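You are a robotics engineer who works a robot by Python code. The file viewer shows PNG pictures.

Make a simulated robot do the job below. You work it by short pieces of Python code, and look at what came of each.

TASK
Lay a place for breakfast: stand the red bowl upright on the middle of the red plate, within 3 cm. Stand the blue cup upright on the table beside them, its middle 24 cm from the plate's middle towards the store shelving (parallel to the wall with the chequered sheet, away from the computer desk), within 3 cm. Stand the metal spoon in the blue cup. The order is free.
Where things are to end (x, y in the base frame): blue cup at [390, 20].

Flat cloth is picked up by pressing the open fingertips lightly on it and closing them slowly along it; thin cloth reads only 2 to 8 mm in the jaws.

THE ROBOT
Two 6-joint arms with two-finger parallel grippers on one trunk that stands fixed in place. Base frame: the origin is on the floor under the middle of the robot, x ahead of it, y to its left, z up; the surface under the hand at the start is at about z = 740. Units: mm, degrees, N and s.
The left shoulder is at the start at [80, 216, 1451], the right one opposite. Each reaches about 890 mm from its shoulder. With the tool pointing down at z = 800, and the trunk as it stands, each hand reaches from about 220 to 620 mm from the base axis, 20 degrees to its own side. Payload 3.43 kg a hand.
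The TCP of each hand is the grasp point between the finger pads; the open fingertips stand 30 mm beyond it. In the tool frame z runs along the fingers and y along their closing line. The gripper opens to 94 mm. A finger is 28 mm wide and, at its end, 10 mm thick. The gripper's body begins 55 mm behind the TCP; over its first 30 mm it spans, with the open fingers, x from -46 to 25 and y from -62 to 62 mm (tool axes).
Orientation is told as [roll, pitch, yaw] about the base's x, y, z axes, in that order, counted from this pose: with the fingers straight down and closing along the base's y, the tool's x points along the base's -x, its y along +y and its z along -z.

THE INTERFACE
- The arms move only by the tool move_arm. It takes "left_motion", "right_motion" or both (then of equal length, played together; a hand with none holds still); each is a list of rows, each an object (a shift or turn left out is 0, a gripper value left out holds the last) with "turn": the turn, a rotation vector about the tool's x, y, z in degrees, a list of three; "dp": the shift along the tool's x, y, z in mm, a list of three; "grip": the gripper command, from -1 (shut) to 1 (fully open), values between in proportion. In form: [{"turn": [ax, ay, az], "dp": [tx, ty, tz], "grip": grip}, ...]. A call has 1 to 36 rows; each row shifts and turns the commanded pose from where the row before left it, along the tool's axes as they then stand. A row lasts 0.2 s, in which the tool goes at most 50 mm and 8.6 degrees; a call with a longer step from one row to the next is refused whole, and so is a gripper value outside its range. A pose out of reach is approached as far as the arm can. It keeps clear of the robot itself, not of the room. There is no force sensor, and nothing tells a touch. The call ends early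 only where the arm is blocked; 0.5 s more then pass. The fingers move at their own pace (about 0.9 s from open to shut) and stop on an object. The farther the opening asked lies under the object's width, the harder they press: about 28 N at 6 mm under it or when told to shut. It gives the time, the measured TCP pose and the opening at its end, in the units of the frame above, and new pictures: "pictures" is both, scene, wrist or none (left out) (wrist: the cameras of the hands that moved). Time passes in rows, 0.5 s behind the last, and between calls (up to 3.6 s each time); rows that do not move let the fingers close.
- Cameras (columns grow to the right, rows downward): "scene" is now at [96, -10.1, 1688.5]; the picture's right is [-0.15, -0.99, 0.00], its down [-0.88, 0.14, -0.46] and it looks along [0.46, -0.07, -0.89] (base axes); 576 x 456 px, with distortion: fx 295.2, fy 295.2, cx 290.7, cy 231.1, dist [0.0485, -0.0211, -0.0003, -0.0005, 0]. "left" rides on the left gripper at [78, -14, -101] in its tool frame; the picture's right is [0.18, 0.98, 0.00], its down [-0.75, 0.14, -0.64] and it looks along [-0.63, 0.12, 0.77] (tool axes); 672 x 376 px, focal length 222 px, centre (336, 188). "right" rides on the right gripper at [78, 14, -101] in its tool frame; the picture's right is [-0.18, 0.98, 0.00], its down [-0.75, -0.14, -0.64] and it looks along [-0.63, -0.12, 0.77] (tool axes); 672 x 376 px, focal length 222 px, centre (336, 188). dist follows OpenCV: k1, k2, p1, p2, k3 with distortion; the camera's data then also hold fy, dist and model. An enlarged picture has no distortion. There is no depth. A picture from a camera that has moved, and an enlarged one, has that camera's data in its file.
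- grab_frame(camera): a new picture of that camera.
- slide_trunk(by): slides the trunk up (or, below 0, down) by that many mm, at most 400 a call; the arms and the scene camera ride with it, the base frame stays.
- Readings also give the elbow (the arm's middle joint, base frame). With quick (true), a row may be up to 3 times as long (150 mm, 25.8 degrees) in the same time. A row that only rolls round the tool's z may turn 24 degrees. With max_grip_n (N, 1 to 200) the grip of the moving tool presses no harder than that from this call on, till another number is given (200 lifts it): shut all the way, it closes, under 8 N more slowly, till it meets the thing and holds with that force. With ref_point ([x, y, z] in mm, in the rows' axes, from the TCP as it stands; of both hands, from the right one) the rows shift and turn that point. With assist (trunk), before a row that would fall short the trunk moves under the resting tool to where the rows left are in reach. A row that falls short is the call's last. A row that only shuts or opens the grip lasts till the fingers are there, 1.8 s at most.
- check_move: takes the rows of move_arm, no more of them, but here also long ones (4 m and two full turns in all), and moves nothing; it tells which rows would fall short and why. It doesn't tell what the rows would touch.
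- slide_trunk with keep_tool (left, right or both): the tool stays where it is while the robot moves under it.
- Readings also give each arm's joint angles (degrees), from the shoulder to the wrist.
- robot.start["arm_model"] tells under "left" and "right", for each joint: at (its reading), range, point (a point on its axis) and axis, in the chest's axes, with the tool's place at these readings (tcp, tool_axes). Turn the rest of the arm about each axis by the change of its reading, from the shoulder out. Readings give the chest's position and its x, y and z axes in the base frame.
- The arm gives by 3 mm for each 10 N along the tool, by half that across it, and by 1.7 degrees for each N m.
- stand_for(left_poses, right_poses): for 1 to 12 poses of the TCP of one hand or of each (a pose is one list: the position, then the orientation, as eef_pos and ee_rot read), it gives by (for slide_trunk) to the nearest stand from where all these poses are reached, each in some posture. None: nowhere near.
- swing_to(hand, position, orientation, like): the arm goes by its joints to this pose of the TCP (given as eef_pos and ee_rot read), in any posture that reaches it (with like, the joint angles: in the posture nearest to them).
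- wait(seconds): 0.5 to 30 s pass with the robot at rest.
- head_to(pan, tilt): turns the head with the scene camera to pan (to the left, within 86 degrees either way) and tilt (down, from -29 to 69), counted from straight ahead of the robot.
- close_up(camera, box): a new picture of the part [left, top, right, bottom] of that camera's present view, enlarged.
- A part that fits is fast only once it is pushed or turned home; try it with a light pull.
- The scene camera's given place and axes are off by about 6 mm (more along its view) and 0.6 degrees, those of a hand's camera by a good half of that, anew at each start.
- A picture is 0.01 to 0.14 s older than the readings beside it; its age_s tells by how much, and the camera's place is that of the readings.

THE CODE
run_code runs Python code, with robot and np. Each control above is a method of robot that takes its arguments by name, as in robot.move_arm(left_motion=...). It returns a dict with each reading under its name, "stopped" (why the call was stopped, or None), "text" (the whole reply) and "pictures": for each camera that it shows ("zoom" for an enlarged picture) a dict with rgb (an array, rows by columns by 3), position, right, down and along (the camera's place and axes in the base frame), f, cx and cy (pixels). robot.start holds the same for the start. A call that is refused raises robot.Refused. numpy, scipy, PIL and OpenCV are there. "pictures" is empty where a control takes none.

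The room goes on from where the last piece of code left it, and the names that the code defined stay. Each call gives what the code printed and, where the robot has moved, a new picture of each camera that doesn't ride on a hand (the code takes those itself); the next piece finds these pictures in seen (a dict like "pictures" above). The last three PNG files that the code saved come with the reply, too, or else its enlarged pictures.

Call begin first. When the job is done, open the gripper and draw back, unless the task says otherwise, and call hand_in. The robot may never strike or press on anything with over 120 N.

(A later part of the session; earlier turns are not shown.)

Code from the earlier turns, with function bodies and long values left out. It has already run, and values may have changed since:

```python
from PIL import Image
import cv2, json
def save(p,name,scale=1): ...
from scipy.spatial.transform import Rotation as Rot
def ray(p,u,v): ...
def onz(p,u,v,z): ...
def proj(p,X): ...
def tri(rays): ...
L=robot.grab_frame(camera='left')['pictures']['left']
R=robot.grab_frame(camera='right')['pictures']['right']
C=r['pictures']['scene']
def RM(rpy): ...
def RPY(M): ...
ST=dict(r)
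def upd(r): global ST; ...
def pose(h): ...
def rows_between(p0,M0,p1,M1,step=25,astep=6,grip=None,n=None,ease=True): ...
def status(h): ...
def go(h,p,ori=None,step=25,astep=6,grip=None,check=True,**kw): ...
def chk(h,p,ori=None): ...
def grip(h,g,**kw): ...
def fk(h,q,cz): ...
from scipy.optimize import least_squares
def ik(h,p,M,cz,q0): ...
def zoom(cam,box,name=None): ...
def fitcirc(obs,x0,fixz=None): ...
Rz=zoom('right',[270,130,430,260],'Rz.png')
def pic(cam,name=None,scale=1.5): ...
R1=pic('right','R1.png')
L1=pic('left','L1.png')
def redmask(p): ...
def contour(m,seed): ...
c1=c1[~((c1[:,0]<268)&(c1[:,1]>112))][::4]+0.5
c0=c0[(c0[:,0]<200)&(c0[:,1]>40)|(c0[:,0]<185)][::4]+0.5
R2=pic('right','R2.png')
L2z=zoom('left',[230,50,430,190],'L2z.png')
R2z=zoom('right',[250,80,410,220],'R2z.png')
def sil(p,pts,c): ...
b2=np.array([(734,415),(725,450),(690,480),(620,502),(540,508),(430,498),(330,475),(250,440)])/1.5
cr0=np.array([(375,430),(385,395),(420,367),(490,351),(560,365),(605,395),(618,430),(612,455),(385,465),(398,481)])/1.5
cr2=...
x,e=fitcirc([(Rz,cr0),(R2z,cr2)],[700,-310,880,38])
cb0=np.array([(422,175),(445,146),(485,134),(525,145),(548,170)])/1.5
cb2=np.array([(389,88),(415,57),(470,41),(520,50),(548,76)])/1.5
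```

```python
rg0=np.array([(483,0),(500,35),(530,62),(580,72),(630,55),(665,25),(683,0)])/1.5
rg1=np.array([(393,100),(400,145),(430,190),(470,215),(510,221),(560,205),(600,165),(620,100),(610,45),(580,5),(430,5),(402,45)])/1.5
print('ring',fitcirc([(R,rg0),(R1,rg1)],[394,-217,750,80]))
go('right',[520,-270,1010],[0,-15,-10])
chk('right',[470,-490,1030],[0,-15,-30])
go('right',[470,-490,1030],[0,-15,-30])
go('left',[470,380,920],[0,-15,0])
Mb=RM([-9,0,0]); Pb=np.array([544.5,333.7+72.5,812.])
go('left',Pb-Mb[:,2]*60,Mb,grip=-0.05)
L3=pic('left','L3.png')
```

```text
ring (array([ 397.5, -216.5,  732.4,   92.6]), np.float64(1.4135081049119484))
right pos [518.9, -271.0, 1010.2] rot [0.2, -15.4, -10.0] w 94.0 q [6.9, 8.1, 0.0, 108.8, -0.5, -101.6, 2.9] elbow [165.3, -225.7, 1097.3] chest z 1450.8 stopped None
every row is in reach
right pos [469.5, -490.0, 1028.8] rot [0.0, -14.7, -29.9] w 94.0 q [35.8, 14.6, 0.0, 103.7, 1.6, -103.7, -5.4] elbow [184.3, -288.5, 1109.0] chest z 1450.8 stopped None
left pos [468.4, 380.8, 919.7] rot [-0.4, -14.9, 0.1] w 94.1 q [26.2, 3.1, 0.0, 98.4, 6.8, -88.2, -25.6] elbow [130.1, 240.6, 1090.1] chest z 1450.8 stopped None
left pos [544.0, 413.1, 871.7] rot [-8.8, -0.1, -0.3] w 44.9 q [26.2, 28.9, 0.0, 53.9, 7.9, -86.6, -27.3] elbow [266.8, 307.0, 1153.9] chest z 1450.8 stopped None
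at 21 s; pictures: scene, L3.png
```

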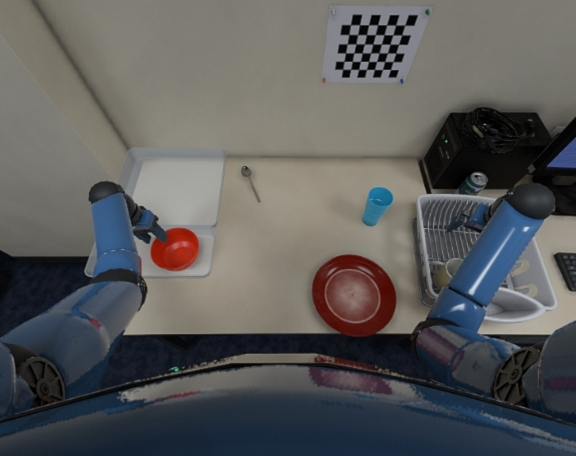

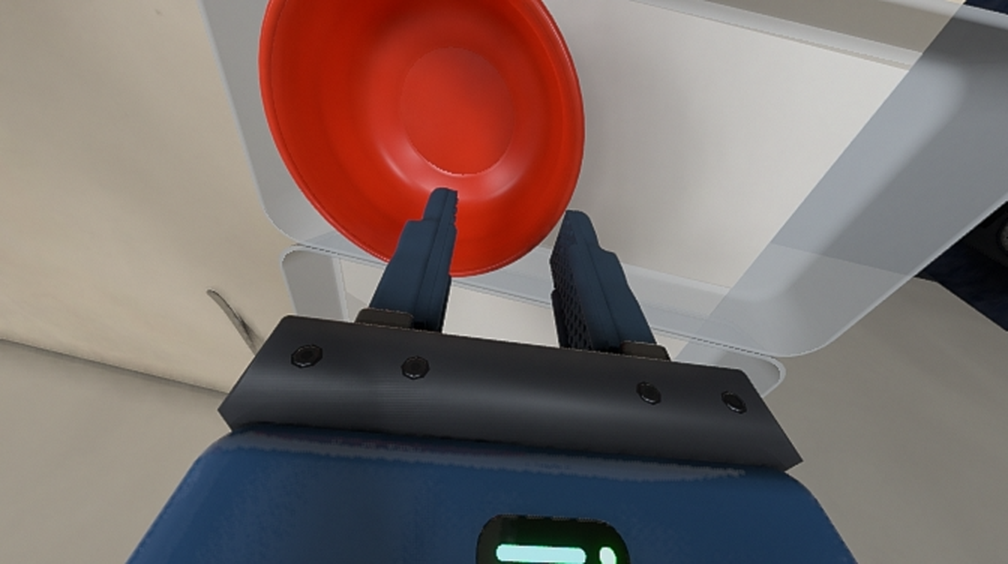

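```python
S3=seen['scene']
c3=np.array([(266,5),(259,60),(268,120),(295,185),(340,233),(380,260),(470,276),(510,265),(545,240),(575,185),(585,125),(574,65),(545,5)])/1.5
print(fitcirc([(L3,c3)],[540,360,815,76],815.3))
Zb2=zoom('scene',[75,140,275,300],'Zb2.png')
robot.wait(seconds=2)
L3b=pic('left','L3b.png')
d=np.abs(S3['rgb'].astype(int)-C['rgb'].astype(int)).sum(2)
Image.fromarray(np.clip(d*2,0,255).astype(np.uint8)).resize((1152,912)).save('diff.png')
```

```text
(array([527.7, 360.1, 814.9,  77.5]), np.float64(0.5200644350543258))
at 23 s; pictures: scene, Zb2.png, L3b.png, diff.png
```

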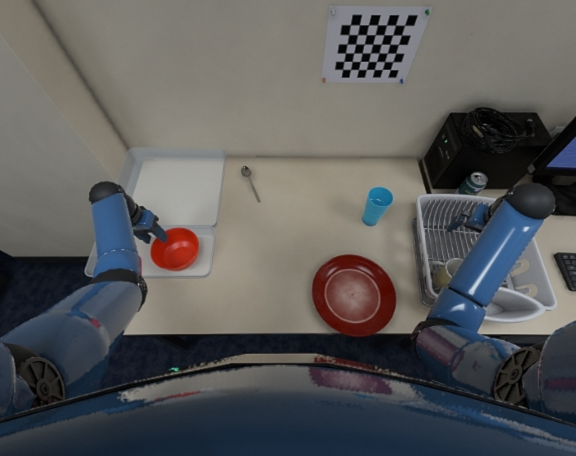

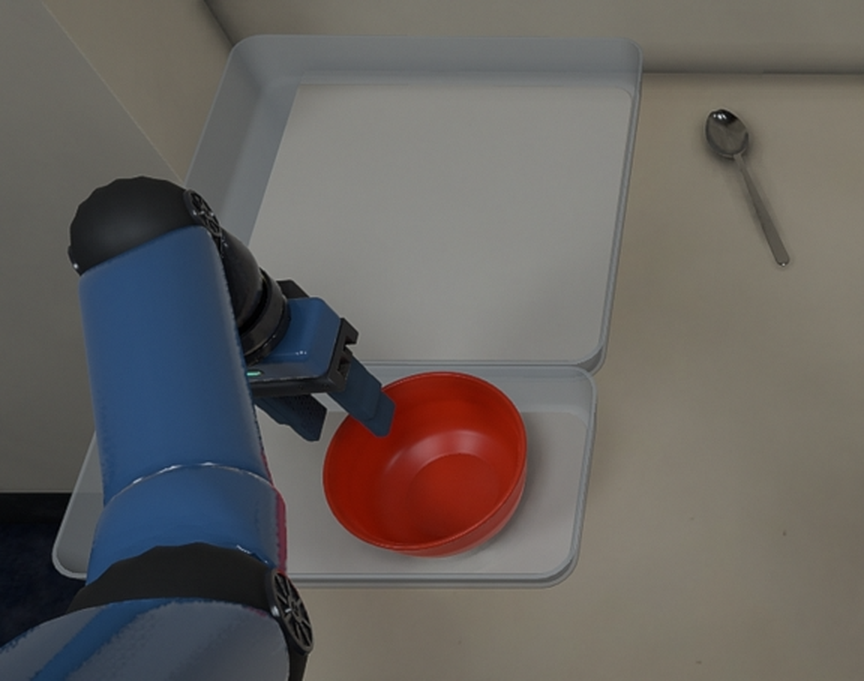

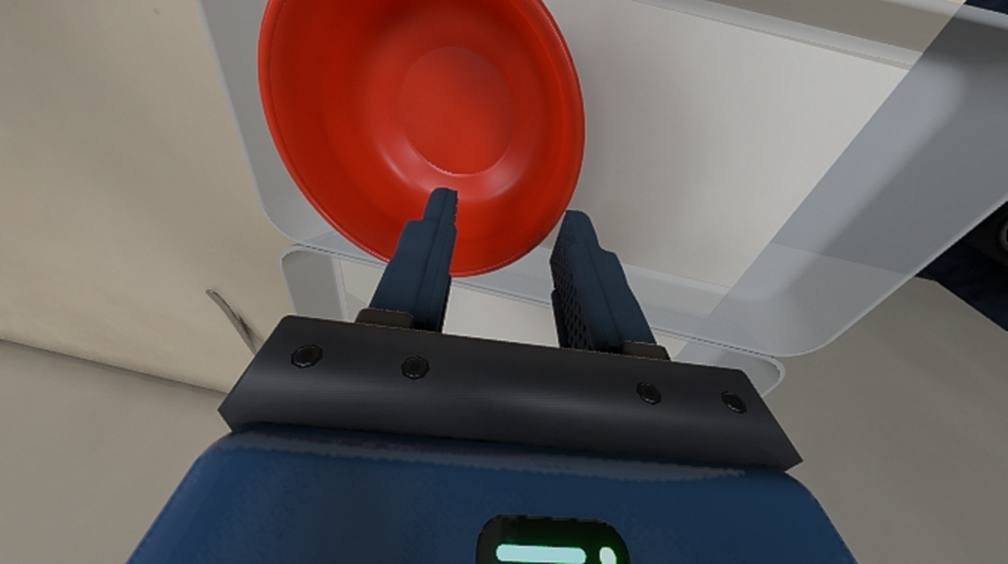

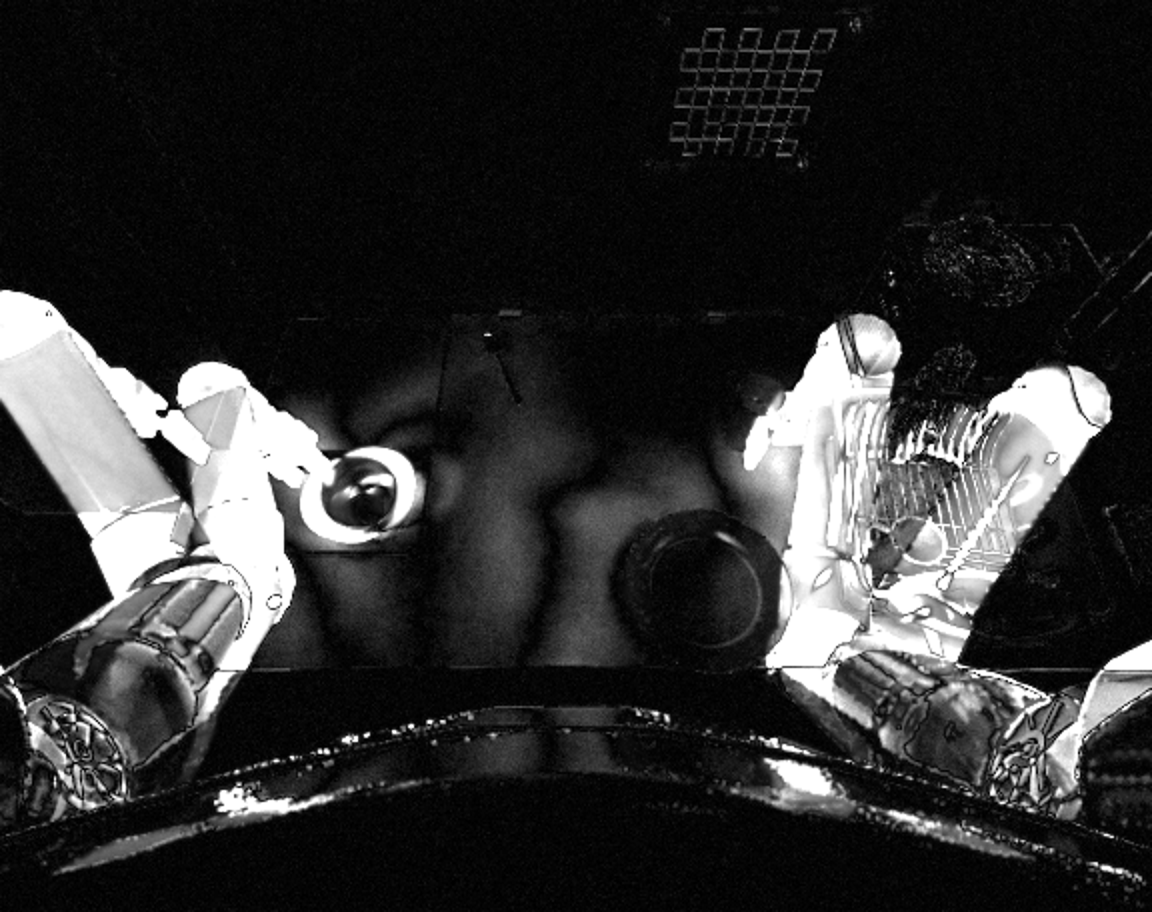

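```python
upd(robot.wait(seconds=0.5))
Bc=np.array([527.7,360.1])
Pb=np.array([Bc[0],Bc[1]+72.5,812.])
go('left',Pb-Mb[:,2]*45,Mb,step=12)
L4=pic('left','L4.png')
def redfit(p,z,x0,seed=None):
    # robust fit of the rim from the red outline, near an expected circle
    m=redmask(p)
    cs,_=cv2.findContours(m,cv2.RETR_EXTERNAL,cv2.CHAIN_APPROX_NONE)
    c=np.vstack([k[:,0,:] for k in cs if len(k)>60]).astype(float)+0.5
    c=c[(c[:,1]>2)&(c[:,0]>2)]
    P=np.array([onz(p,u,v,z)[:2] for u,v in c[::2]])
    x=np.array(x0,float)
    for tol in (15,8,4,2):
        k=np.abs(np.hypot(*(P-x[:2]).T)-x[2])<tol
        x=least_squares(lambda x:np.hypot(*(P[k]-x[:2]).T)-x[2],x,loss='soft_l1').x
    return x,k.sum(),len(k)
print(redfit(L4,815.3,[*Bc,77]))
```

```text
left pos [529.3, 439.8, 858.1] rot [-8.8, -0.2, 0.1] w 44.9 q [29.8, 29.4, 0.0, 50.3, 7.7, -84.0, -30.7] elbow [261.2, 320.7, 1154.9] chest z 1450.8 stopped None
(array([527. , 361.1,  77.4]), np.int64(215), 293)
at 25 s; pictures: scene, L4.png
```

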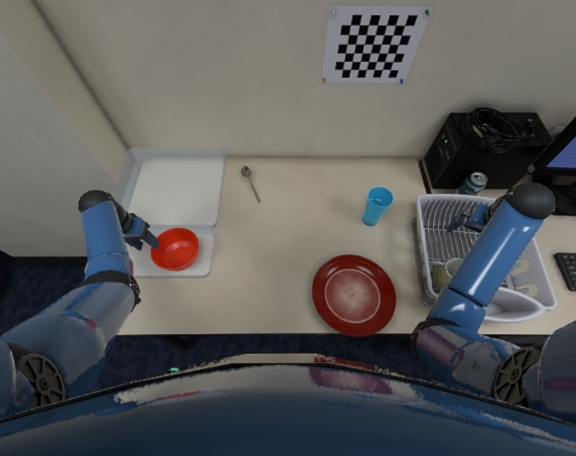

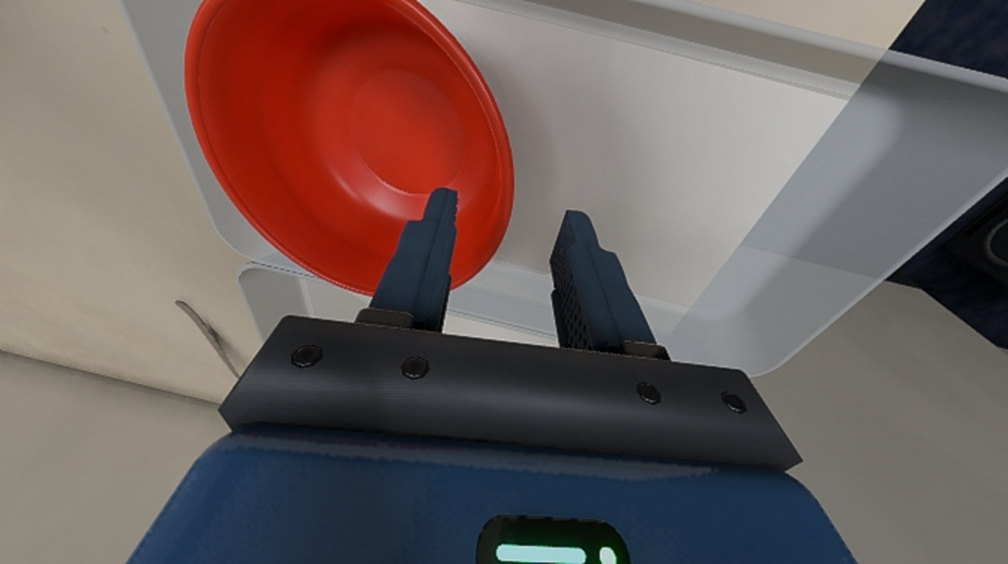

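```python
Bc=np.array([527.2,361.0])
Pb=np.array([Bc[0],Bc[1]+72.5,812.])
go('left',Pb,Mb,step=12)
L5=pic('left','L5.png')
print(redfit(L5,815.3,[*Bc,77]))
rows=[{'grip':g} for g in np.linspace(-0.15,-1,7)]+[{'grip':-1}]*3
upd(robot.move_arm(left_motion=rows));status('left')
L6=pic('left','L6.png')
print(redfit(L6,815.3,[*Bc,77]))
```

```text
left pos [527.7, 434.8, 811.8] rot [-9.2, 0.3, 0.2] w 44.9 q [29.3, 34.7, 0.0, 31.9, 8.3, -71.6, -32.1] elbow [287.2, 331.5, 1174.6] chest z 1450.8 stopped None
(array([530.5, 358.9,  79.7]), np.int64(237), 382)
left pos [526.8, 435.0, 811.8] rot [-9.3, 0.5, 0.2] w 7.5 q [29.4, 34.8, 0.0, 31.8, 8.3, -71.6, -32.1] elbow [287.2, 331.5, 1174.6] chest z 1450.8 stopped None
(array([525.2, 365.2,  78.7]), np.int64(202), 333)
at 35 s; pictures: scene, L5.png, L6.png
```

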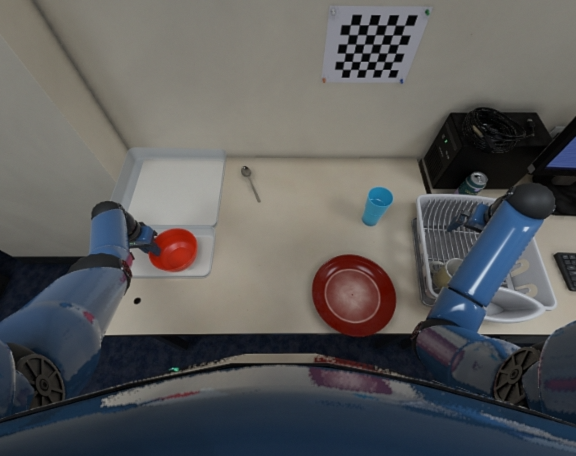

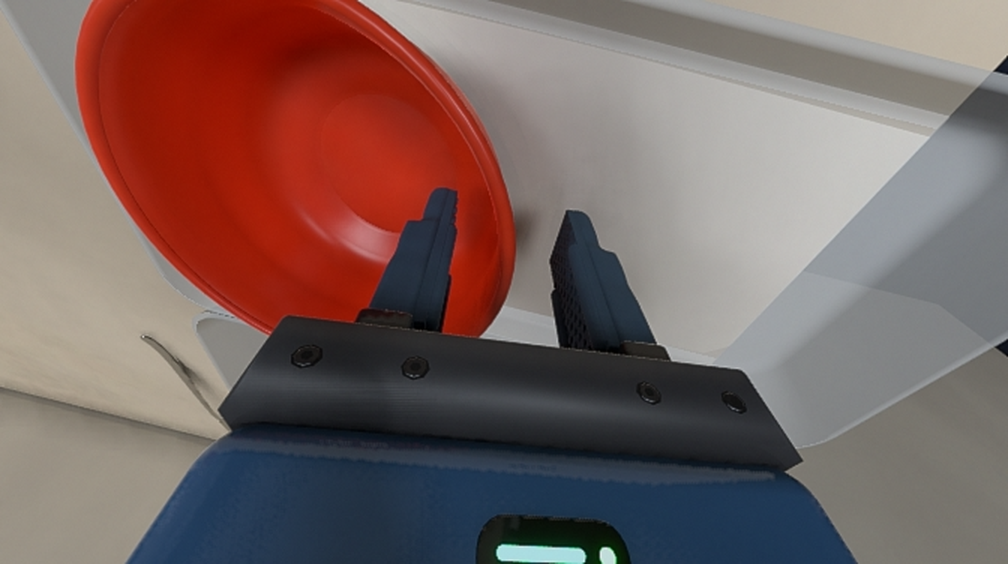

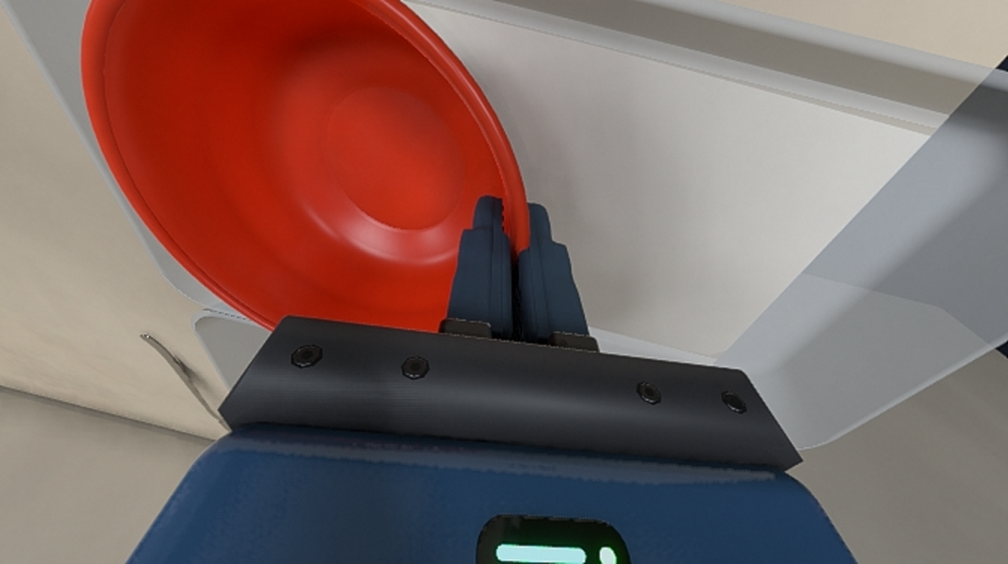

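```python
p,M=pose('left'); Pg=p.copy(); Mg=M.copy()
go('left',p+[0,0,20],M,step=8)
go('left',[p[0],p[1],925],M,step=18)
L7=pic('left','L7.png')
Zb3=zoom('scene',[100,180,240,290],'Zb3.png')
chk('left',[394,-143,900],Mb)
```

```text
left pos [528.0, 434.6, 831.2] rot [-9.2, 0.3, 0.3] w 7.5 q [29.3, 31.3, 0.0, 42.1, 8.0, -78.3, -31.1] elbow [273.8, 322.4, 1159.8] chest z 1450.8 stopped None
left pos [525.5, 433.7, 926.2] rot [-9.1, 0.5, -0.4] w 7.5 q [29.4, 26.1, 0.0, 68.1, 7.8, -98.9, -28.8] elbow [246.7, 310.7, 1139.3] chest z 1450.8 stopped None
every row is in reach
at 38 s; pictures: scene, L7.png, Zb3.png
```

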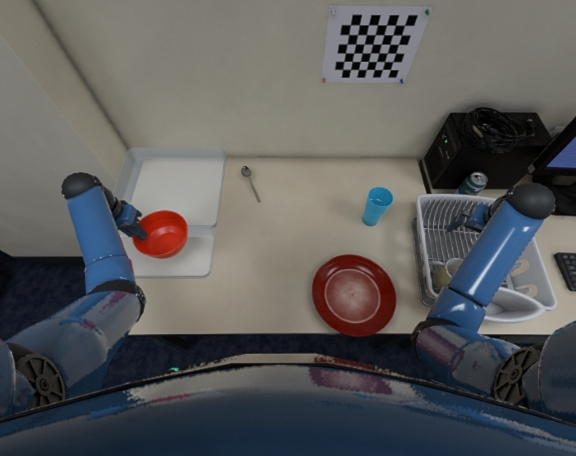

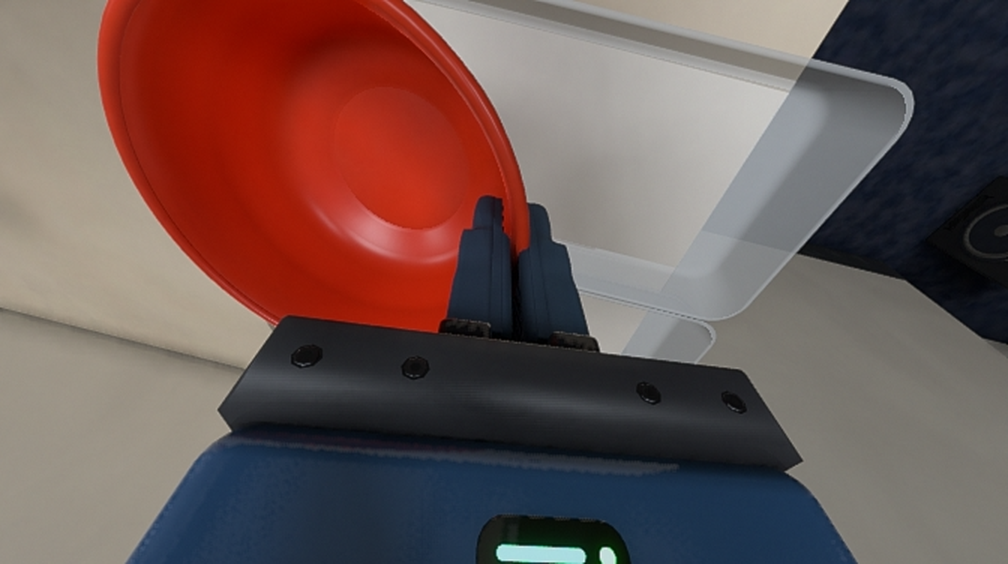

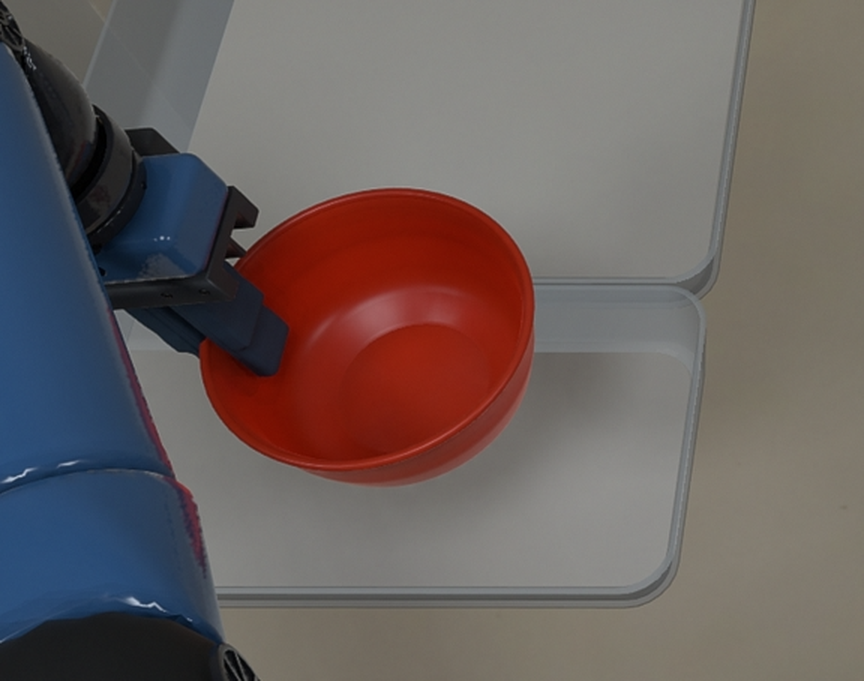

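```python
def outline(m,minlen=60):
    cs,_=cv2.findContours(m,cv2.RETR_EXTERNAL,cv2.CHAIN_APPROX_NONE)
    c=np.vstack([k[:,0,:] for k in cs if len(k)>minlen]).astype(float)+0.5
    return c[(c[:,1]>2)&(c[:,0]>2)]
def circ3(p,pts,c0,r):
    rs=[ray(p,u,v) for u,v in pts];O=rs[0][0];D=np.array([d for o,d in rs])
    def res(x):
        n=Rot.from_euler('xy',x[3:5],degrees=True).apply([0,0,1])
        t=((x[:3]-O)@n)/(D@n);P=O+D*t[:,None]
        return np.linalg.norm(P-x[:3],axis=1)-r
    s=least_squares(res,np.r_[c0,0,0],loss='cauchy',f_scale=0.5)
    return s.x,np.median(np.abs(s.fun))
def rimpts(p):
    c=outline(redmask(p))*1.5
    k=((c[:,0]<270)&(c[:,1]<320))|((c[:,0]>370)&(c[:,1]<185))
    return c[k]/1.5
for nm,pp,c_ in (('L5',L5,[527,361,815]),('L6',L6,[527,361,815]),('L7',L7,[527,361,928])):
    print(nm,circ3(pp,rimpts(pp),c_,76.5))
go('left',[430,100,925],Mb,step=25)
go('left',[394,-140,900],Mb,step=22)
L8=pic('left','L8.png')
Zp2=zoom('scene',[290,235,420,345],'Zp2.png')
```

```text
L5 (array([527.8, 362.9, 818.7,  -0.9,   0.1]), np.float64(0.17990505645875743))
L6 (array([522.9, 365.9, 815.7,  -1.1,  -0.9]), np.float64(0.0987895602182789))
L7 (array([520. , 365. , 927.9,   1.1,  -0.8]), np.float64(0.10968359520973081))
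left pos [432.8, 99.3, 923.4] rot [-9.0, -0.2, 0.2] w 7.5 q [-13.4, 1.0, 0.0, 102.3, 8.9, -100.8, 15.5] elbow [120.9, 207.3, 1089.6] chest z 1450.8 stopped None
left pos [392.0, -139.3, 901.1] rot [-9.0, -0.2, 0.2] w 7.5 q [-46.0, 14.8, 0.0, 80.7, 6.1, -88.8, 46.5] elbow [170.4, 121.5, 1109.6] chest z 1450.8 stopped None
at 45 s; pictures: scene, L8.png, Zp2.png
```

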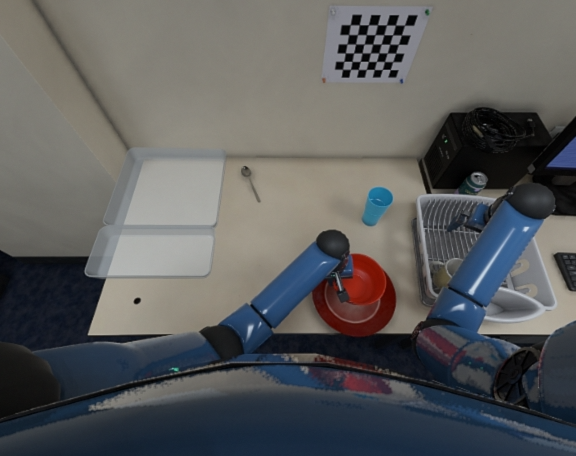

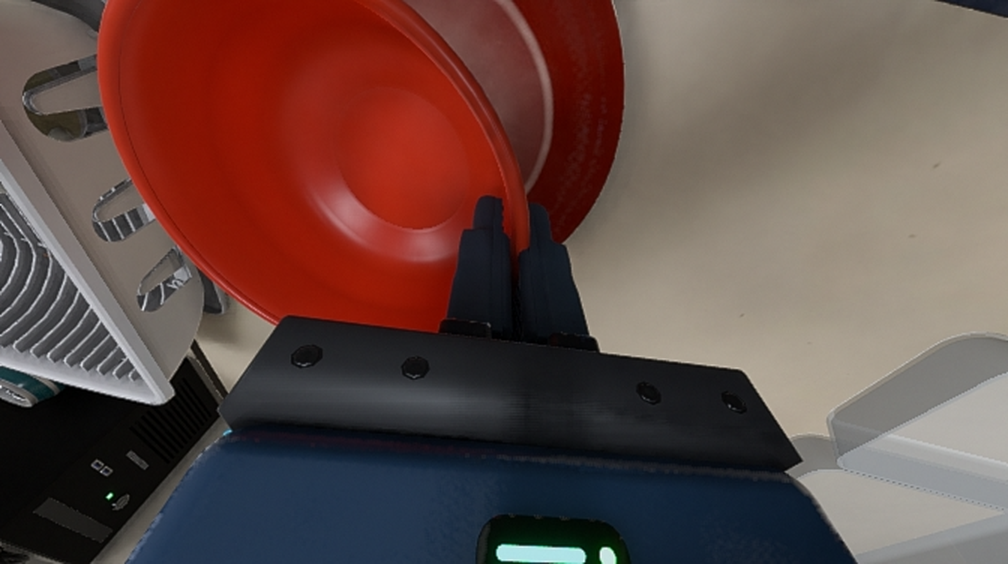

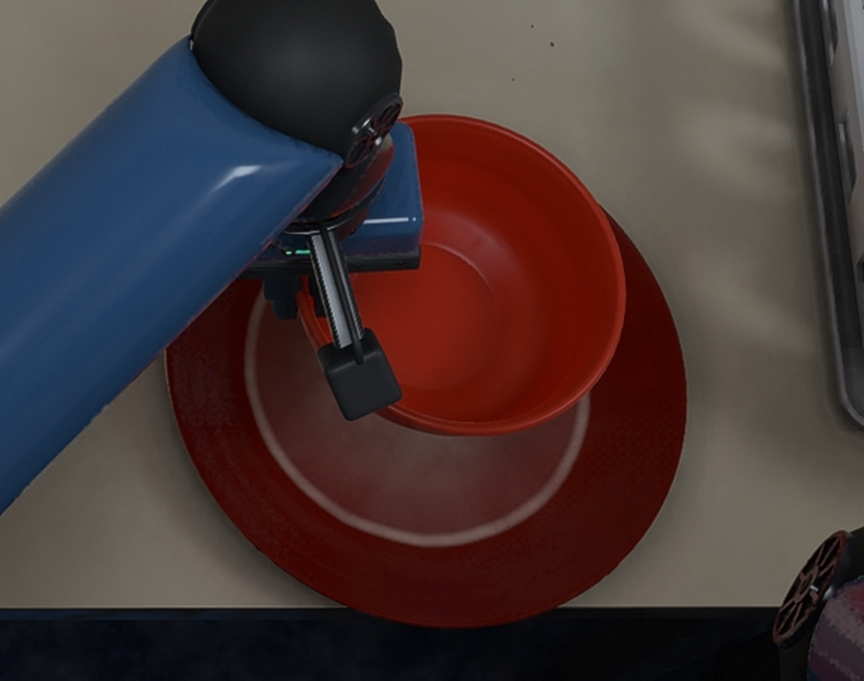

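```python
pl=np.array([(612,3),(622,60),(622,120),(610,175),(590,215),(567,241)])/1.5
print([np.hypot(*(onz(L8,*c,767.7)[:2]-[394,-217.3])) for c in pl])
print([np.hypot(*(onz(L8,*c,746)[:2]-[394,-217.3])) for c in np.array([(505,5),(535,50),(548,100),(545,150),(530,185)])/1.5])
print([np.hypot(*(onz(R1,*c,746)[:2]-[394,-217.3])) for c in rg1])
def leftedge(p):
    m=redmask(p); out=[]
    a=p['rgb'].astype(float)
    br=(a[...,0]>150)&(m>0)
    for v in (60,100,140,170):
        out.append(int(np.argmax(m[v]>0)))
    return out
Mb2=RM([-10,0,0])
go('left',[397.5,-147,845],Mb2,step=12)
La=pic('left','La.png');print(leftedge(La))
for z in (830,825,822):
    go('left',[397.5,-147,z],Mb2,step=5)
    Lb=pic('left');print(leftedge(Lb))
save(Lb,'Lb.png',1.5)
```

```text
[np.float64(134.09535514242043), np.float64(132.6162946156346), np.float64(132.02695806076593), np.float64(132.3372353822696), np.float64(132.6026636319916), np.float64(131.80957798955535)]
[np.float64(88.53693549857839), np.float64(87.61016915041952), np.float64(86.0118857606684), np.float64(84.97265849608604), np.float64(84.38452063644068)]
[np.float64(86.84963407415088), np.float64(88.02927775463989), np.float64(87.36921798272466), np.float64(87.28621521175683), np.float64(87.4740065011601), np.float64(87.37814580260152), np.float64(88.35866696619732), np.float64(89.64737969420564), np.float64(89.5394069455528), np.float64(87.88092262451782), np.float64(87.6664534712236), np.float64(88.03439558832554)]
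left pos [398.4, -147.6, 845.0] rot [-9.8, 0.4, -0.4] w 7.5 q [-45.7, 17.8, 0.0, 66.3, 7.4, -77.4, 44.3] elbow [181.7, 110.1, 1118.2] chest z 1450.8 stopped None
[65, 78, 99, 125]
left pos [397.4, -147.1, 830.5] rot [-10.4, 0.0, 0.3] w 7.5 q [-45.7, 17.9, 0.0, 63.2, 7.5, -73.7, 44.3] elbow [179.3, 110.4, 1119.8] chest z 1450.8 stopped None
[67, 78, 101, 125]
left pos [397.8, -146.9, 824.0] rot [-9.8, 0.0, 0.2] w 7.5 q [-46.0, 18.4, 0.0, 61.5, 7.1, -72.8, 44.5] elbow [183.2, 109.1, 1122.2] chest z 1450.8 stopped None
[67, 78, 101, 125]
left pos [398.0, -146.5, 823.0] rot [-9.8, 0.0, -0.4] w 7.5 q [-45.9, 18.5, 0.0, 61.0, 7.1, -72.6, 43.9] elbow [183.2, 109.1, 1122.2] chest z 1450.8 stopped None
[67, 78, 101, 125]
at 50 s; pictures: scene, La.png, Lb.png
```

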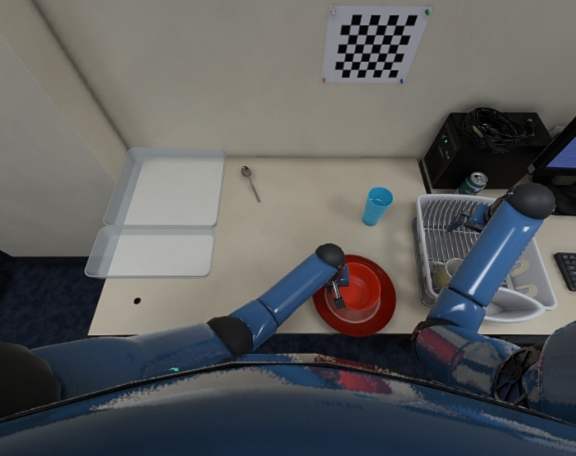

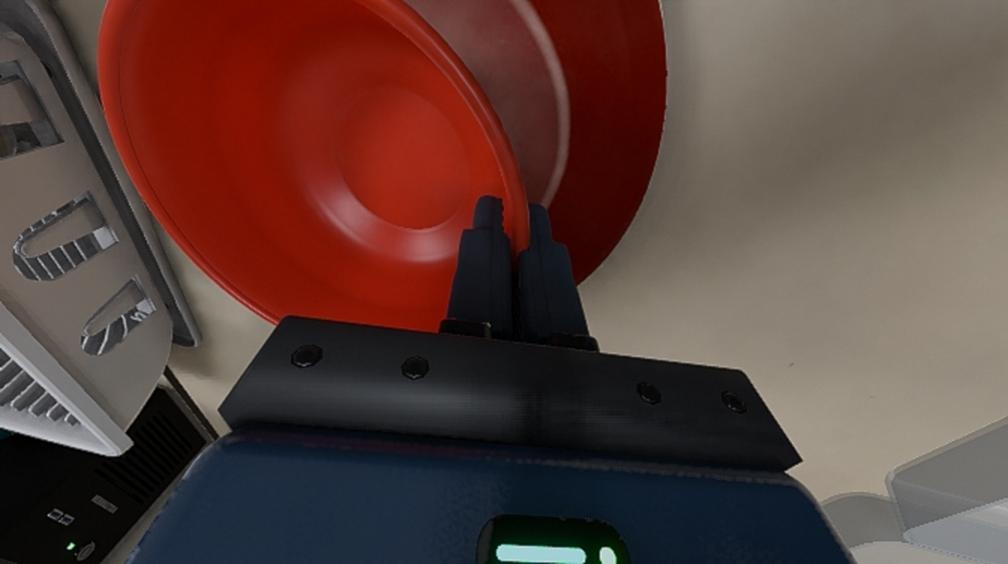

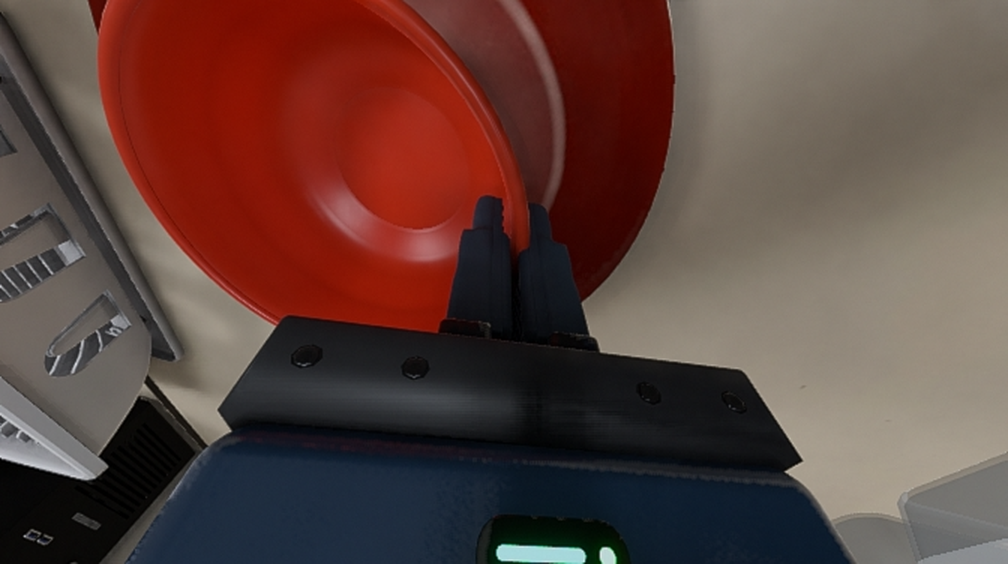

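```python
def shift(h,d,n=1,**kw):
    p,M=pose(h); dd=(M.T@np.array(d,float))/n
    r=upd(robot.move_arm(**{h+'_motion':[{'dp':dd.tolist()}]*n},**kw)); status(h); return r
e0=np.array(leftedge(Lb))
for i in range(6):
    shift('left',[0,0,-2])
    Lb=pic('left');e=np.array(leftedge(Lb));print(e)
    if (e0-e)[1:].mean()>=2.5: break
save(Lb,'Lb.png',1.5)
```

```text
left pos [398.5, -147.3, 820.4] rot [-9.8, 0.0, -0.4] w 7.5 q [-46.0, 18.7, 0.0, 60.2, 7.1, -72.0, 43.9] elbow [186.7, 108.6, 1120.2] chest z 1450.8 stopped None
[ 67  79 101 125]
left pos [396.5, -147.4, 818.7] rot [-9.8, 0.0, -0.4] w 7.5 q [-45.9, 18.8, 0.0, 59.8, 7.2, -71.7, 43.8] elbow [186.2, 106.3, 1121.5] chest z 1450.8 stopped None
[ 67  79 101 125]
left pos [397.5, -146.8, 817.7] rot [-9.8, -0.1, -0.4] w 7.5 q [-45.9, 18.9, 0.0, 59.3, 7.2, -71.2, 43.7] elbow [185.0, 105.7, 1121.3] chest z 1450.8 stopped None
[ 67  79 101 125]
left pos [398.1, -147.5, 814.6] rot [-9.8, 0.0, -0.4] w 7.5 q [-45.9, 19.2, 0.0, 58.4, 7.2, -70.7, 43.6] elbow [187.4, 105.5, 1120.0] chest z 1450.8 stopped None
[ 67  79 101 125]
left pos [397.8, -148.1, 812.5] rot [-9.8, 0.0, -0.4] w 7.5 q [-45.9, 19.3, 0.0, 57.9, 7.3, -70.3, 43.5] elbow [188.6, 103.8, 1118.9] chest z 1450.8 stopped None
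[ 64  76  98 123]
left pos [397.2, -148.2, 811.1] rot [-9.9, -0.1, -0.4] w 7.5 q [-45.9, 19.5, 0.0, 57.2, 7.3, -69.7, 43.5] elbow [187.1, 106.1, 1123.8] chest z 1450.9 stopped None
[ 53  65  88 114]
at 53 s; pictures: scene, Lb.png
```

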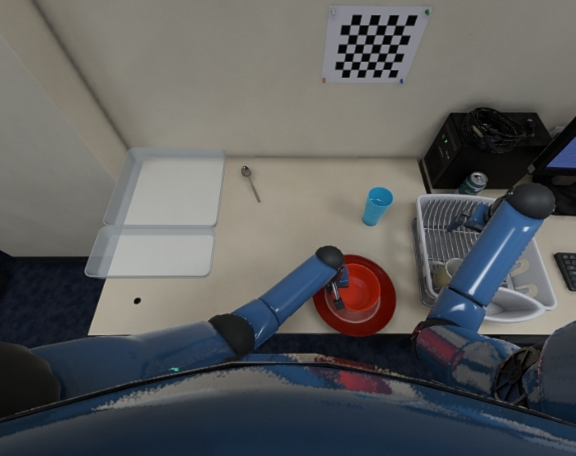

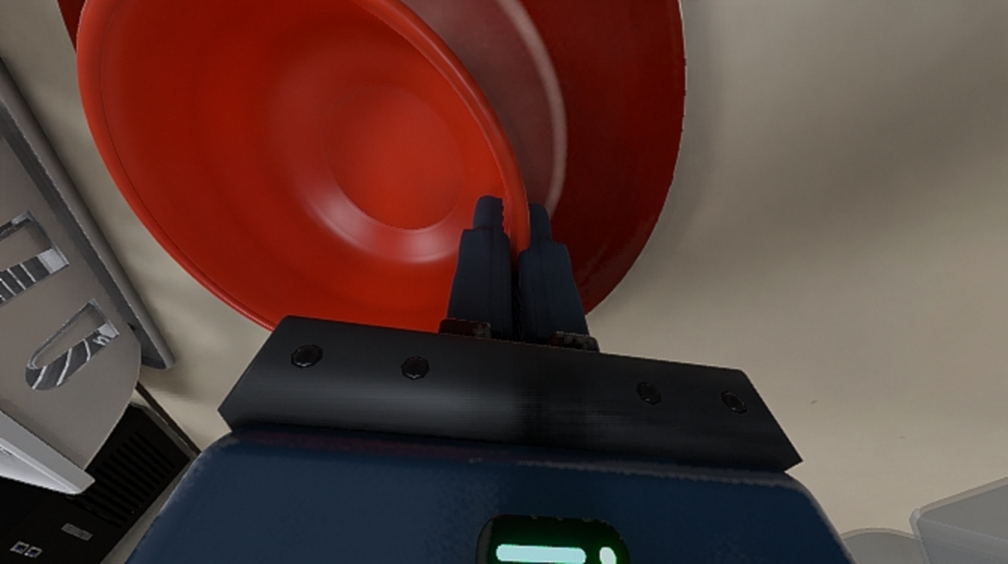

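```python
shift('left',[0,0,0.7])
rows=[{'grip':g} for g in np.linspace(-0.85,-0.15,8)]+[{'grip':-0.15}]*2
upd(robot.move_arm(left_motion=rows));status('left')
p,M=pose('left')
go('left',p-M[:,2]*70,M,step=14)
go('left',[370,-190,940],[0,0,0],step=20)
L9=pic('left','L9.png')
go('left',[450,250,980],[0,0,0],step=35,grip=1)
Zp3=zoom('scene',[290,235,420,345],'Zp3.png')
```

```text
left pos [397.2, -148.2, 811.2] rot [-9.9, 0.0, -0.4] w 7.5 q [-45.9, 19.5, 0.0, 57.2, 7.3, -69.8, 43.5] elbow [187.1, 106.1, 1123.8] chest z 1450.8 stopped None
left pos [397.2, -148.4, 811.0] rot [-9.8, 0.1, -0.4] w 40.3 q [-45.9, 19.6, 0.0, 57.1, 7.4, -69.8, 43.5] elbow [188.6, 102.5, 1123.7] chest z 1450.8 stopped None
left pos [397.5, -134.9, 880.0] rot [-9.8, 0.0, -0.4] w 40.3 q [-44.7, 14.9, 0.0, 76.6, 7.1, -84.7, 44.2] elbow [174.9, 126.2, 1111.0] chest z 1450.8 stopped None
left pos [370.9, -190.7, 939.5] rot [0.0, -0.1, 0.3] w 40.3 q [-54.5, 23.5, 0.0, 75.3, -0.1, -98.6, 54.8] elbow [183.2, 70.6, 1133.4] chest z 1450.8 stopped None
left pos [448.5, 249.7, 978.3] rot [-0.5, -0.1, -0.3] w 94.2 q [5.7, 4.2, 0.0, 109.1, 0.6, -113.3, -5.8] elbow [141.8, 221.2, 1091.8] chest z 1450.8 stopped None
at 63 s; pictures: scene, L9.png, Zp3.png
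```

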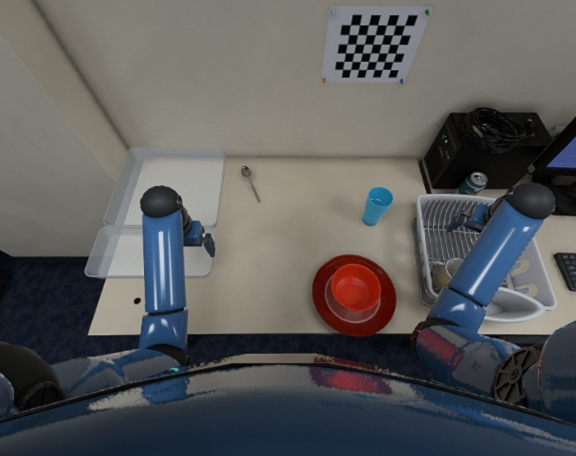

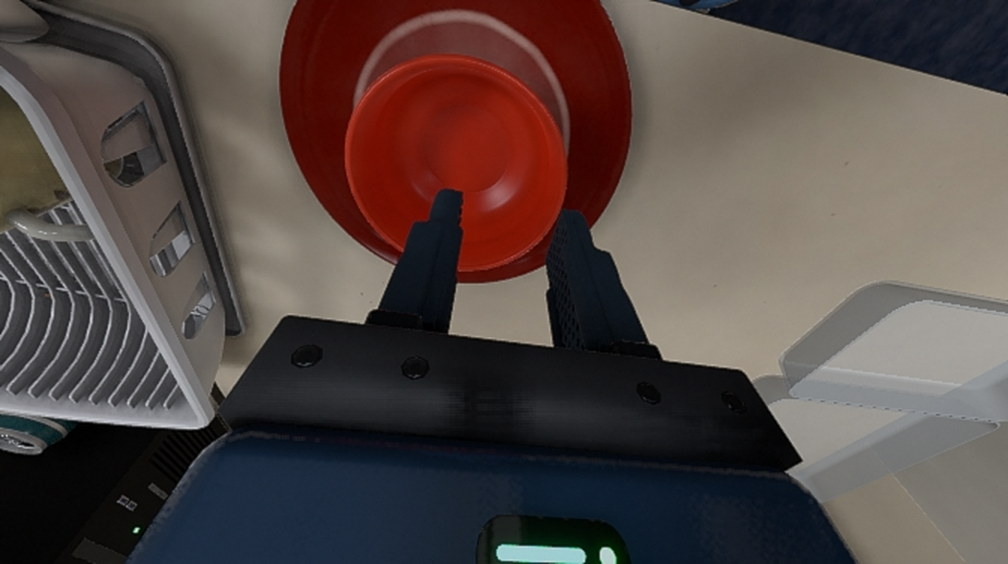

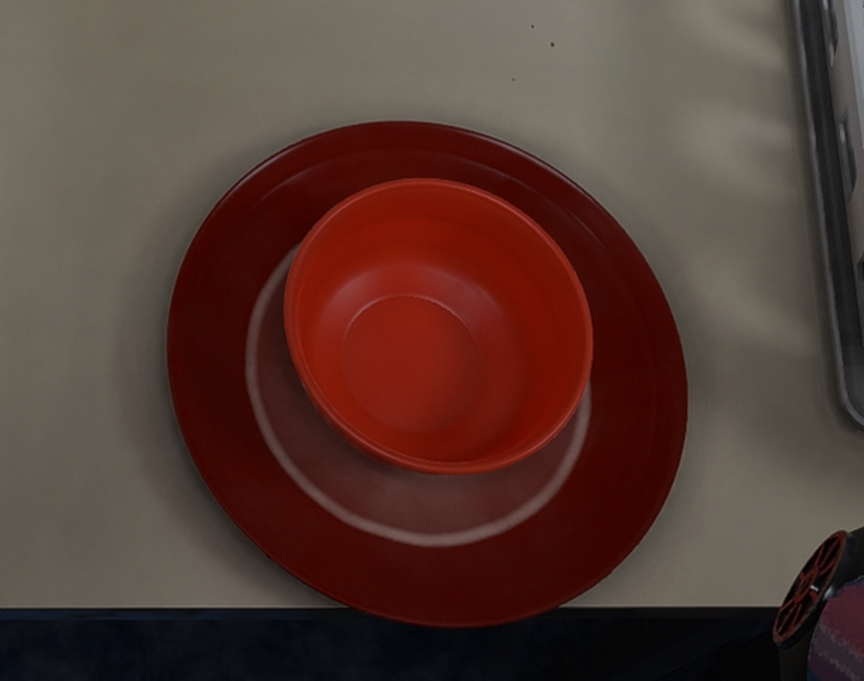

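```python
b9=np.array([(345,155),(355,110),(390,70),(445,55),(500,68),(545,105),(567,165),(555,220),(520,257),(470,271),(385,240),(357,205)])/1.5
p9=np.array([(296,3),(280,70),(290,140),(320,200),(360,243),(480,283),(520,276),(600,215),(625,160),(631,100),(620,40),(602,3)])/1.5
print('bowl',fitcirc([(L9,b9)],[394,-217,817,76],816.5),'plate',fitcirc([(L9,p9)],[394,-217,767,135],767.7))
Mc=RM([0,-25,-10])
for cz in (1450,1400,1370,1340):
    print(cz,ik('right',np.array([690,-317,865.]),Mc,cz,ST['right_joint angles']),ik('right',np.array([390,20,865.]),RM([0,-25,35]),cz,ST['right_joint angles']),ik('right',np.array([450,-50,930.]),RM([0,-25,25]),cz,ST['right_joint angles']))
chk('right',[560,-294,1020],Mc)
go('right',[560,-294,1020],Mc,grip=1)
```

```text
bowl (array([ 396. , -219. ,  813.5,   76.9]), np.float64(0.2765944715551506)) plate (array([ 392.8, -222.1,  765.7,  135. ]), np.float64(0.6395977881295277))
1450 (array([  9.3,  34.4,   0. ,  40. ,  -0.4, -49.4,   0.8]), np.float64(4.4727163374775315e-13)) (array([-38. ,  -8.3,   0. ,  98.5,  -1.4, -65.3,   3.3]), np.float64(3.652405961649859e-13)) (array([-23.9,  -5.9,   0. , 107.9,   0.5, -77. ,  -1.1]), np.float64(4.2606652933152535e-13))
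1400 (array([  9.3,  30.6,   0. ,  55.9,  -0.3, -61.5,   0.7]), np.float64(1.3217451142244275e-13)) (array([-38. ,  -8.5,   0. , 107.8,  -1.3, -74.3,   3. ]), np.float64(2.3948876529085293e-13)) (array([-23.9,  -4.5,   0. , 115.6,   0.5, -86.1,  -1. ]), np.float64(1.0163768275423557e-12))
1370 (array([  9.3,  29.8,   0. ,  62.7,  -0.3, -67.5,   0.7]), np.float64(2.815491008562911e-13)) (array([-38. ,  -8.1,   0. , 112.7,  -1.3, -79.7,   2.9]), np.float64(1.3500863311667913e-13)) (array([-23.9,  -3. ,   0. , 119.7,   0.5, -91.7,  -1. ]), np.float64(5.667060574299831e-13))
1340 (array([  9.3,  29.6,   0. ,  68.3,  -0.3, -73. ,   0.7]), np.float64(2.3034589938576357e-11)) (array([-38. ,  -7.2,   0. , 117.3,  -1.3, -85.2,   2.8]), np.float64(3.555358321432247e-13)) (array([-23.9,  -1.1,   0. , 123.4,   0.5, -97.4,  -0.9]), np.float64(1.3561120553867475e-12))
every row is in reach
right pos [563.5, -294.5, 1018.8] rot [-0.1, -25.0, -10.1] w 94.0 q [9.1, 10.1, 0.0, 105.8, -0.6, -90.9, 1.0] elbow [178.7, -230.9, 1102.1] chest z 1450.8 stopped None
at 66 s; pictures: scene
```

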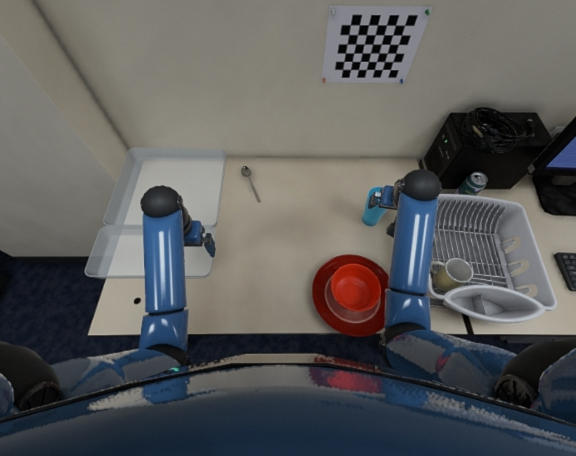

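```python
for z in (830,850,870):
    print(z,'R',onz(R,245/1.5,2/1.5,z),onz(R,365/1.5,250/1.5,z),'R1',onz(R1,170/1.5,215/1.5,z),onz(R1,285/1.5,365/1.5,z),'R2',onz(R2,2/1.5,160/1.5,z),onz(R2,330/1.5,272/1.5,z))
Cc=np.array([689.5,-317.4])
Pc=np.array([*Cc,866.])
go('right',Pc-Mc[:,2]*85,Mc,step=20)
R3=pic('right','R3.png')
R3z=zoom('right',[250,120,430,280],'R3z.png')
```

```text
830 R [ 396.3 -447.1  830. ] [ 585.5 -456.9  830. ] R1 [ 387.6 -444.4  830. ] [ 552.1 -468.   830. ] R2 [ 460.1 -468.1  830. ] [ 664.3 -494.8  830. ]
850 R [ 398.6 -435.3  850. ] [ 573.9 -444.5  850. ] R1 [ 381.  -420.3  850. ] [ 529.  -441.5  850. ] R2 [ 454.8 -425.4  850. ] [ 626.3 -447.8  850. ]
870 R [ 400.8 -423.6  870. ] [ 562.3 -432.   870. ] R1 [ 374.4 -396.2  870. ] [ 505.9 -415.   870. ] R2 [ 449.5 -382.8  870. ] [ 588.3 -400.9  870. ]
right pos [651.7, -310.4, 944.7] rot [-0.1, -24.9, -10.2] w 94.0 q [9.2, 22.5, 0.0, 74.2, -0.5, -71.8, 1.0] elbow [248.8, -242.3, 1129.5] chest z 1450.8 stopped None
at 68 s; pictures: scene, R3.png, R3z.png
```

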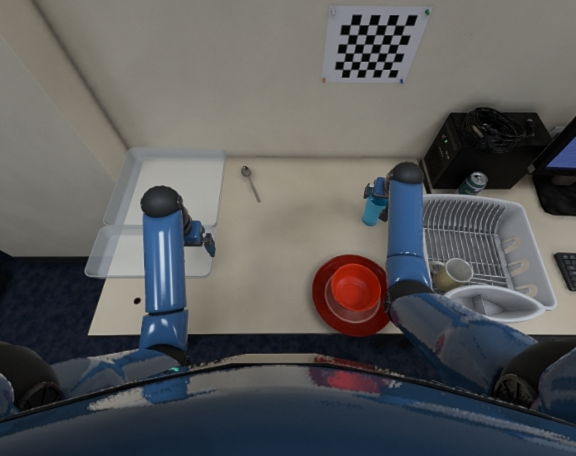

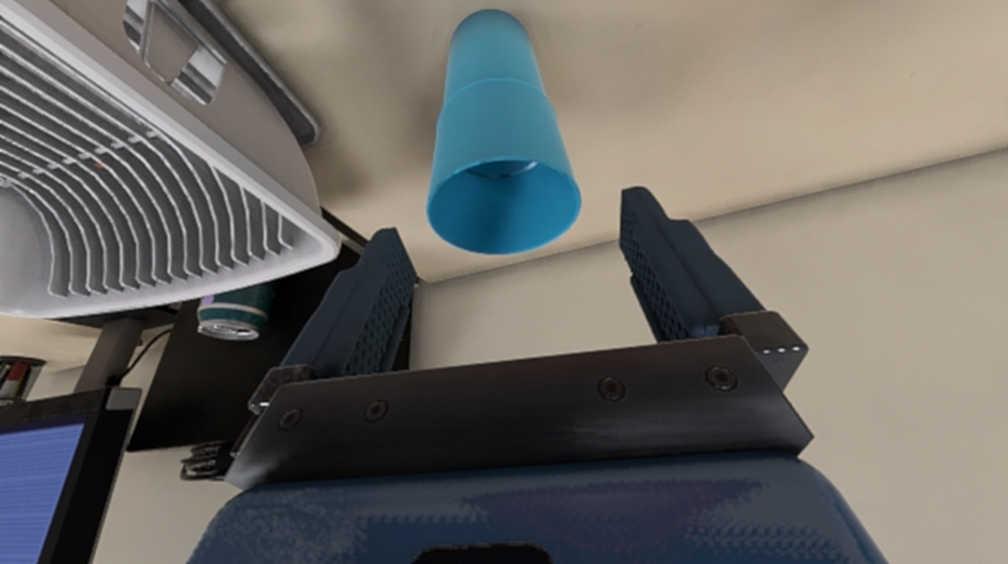

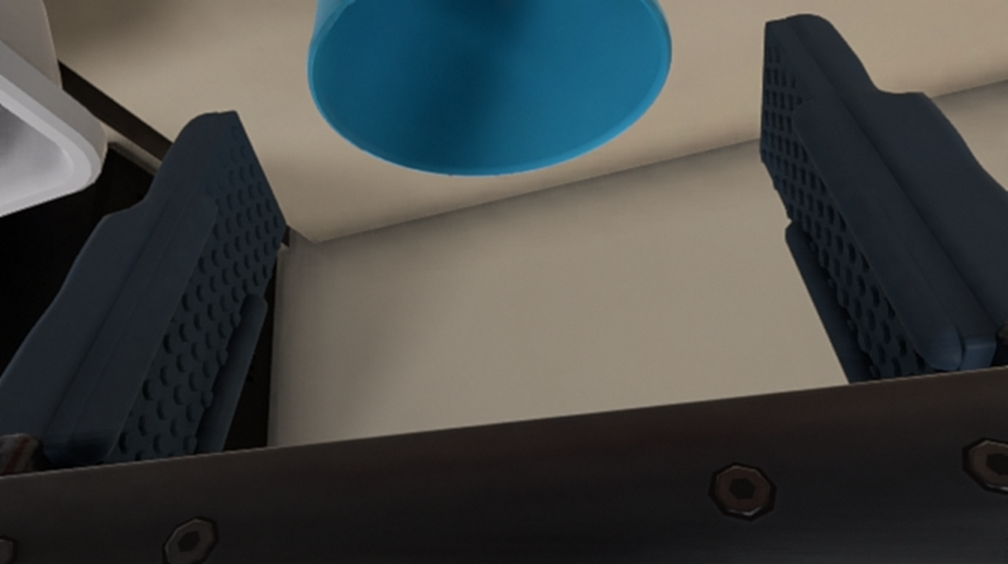

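```python
def bluemask(p):
    a=p['rgb'].astype(float); return ((a[...,2]>1.35*a[...,0])&(a[...,1]>1.2*a[...,0])&(a[...,2]>95)&(a[...,1]>75)).astype(np.uint8)
def totool(h,X):
    p,M=pose(h); return (np.array(X)-p)@M
def ontoolz(h,pp,u,v,z):
    p,M=pose(h);o,d=ray(pp,u,v);o=(o-p)@M;d=d@M;return o+d*(z-o[2])/d[2]
for c in [(235,112),(286,225),(766,22),(761,158)]: print(ontoolz('right',R3z,c[0]/1.5,c[1]/1.5,30))
R3y=zoom('right',[265,85,410,185],'R3y.png')
c=outline(bluemask(R3y)); 
print(c.min(0),c.max(0))
```

```text
[ 12.9 -46.2  30. ]
[-15.3 -46.2  30. ]
[12.9 52.9 30. ]
[-16.4  53.1  30. ]
[136.5   2.5] [523.5 319.5]
at 68 s; pictures: R3y.png
```

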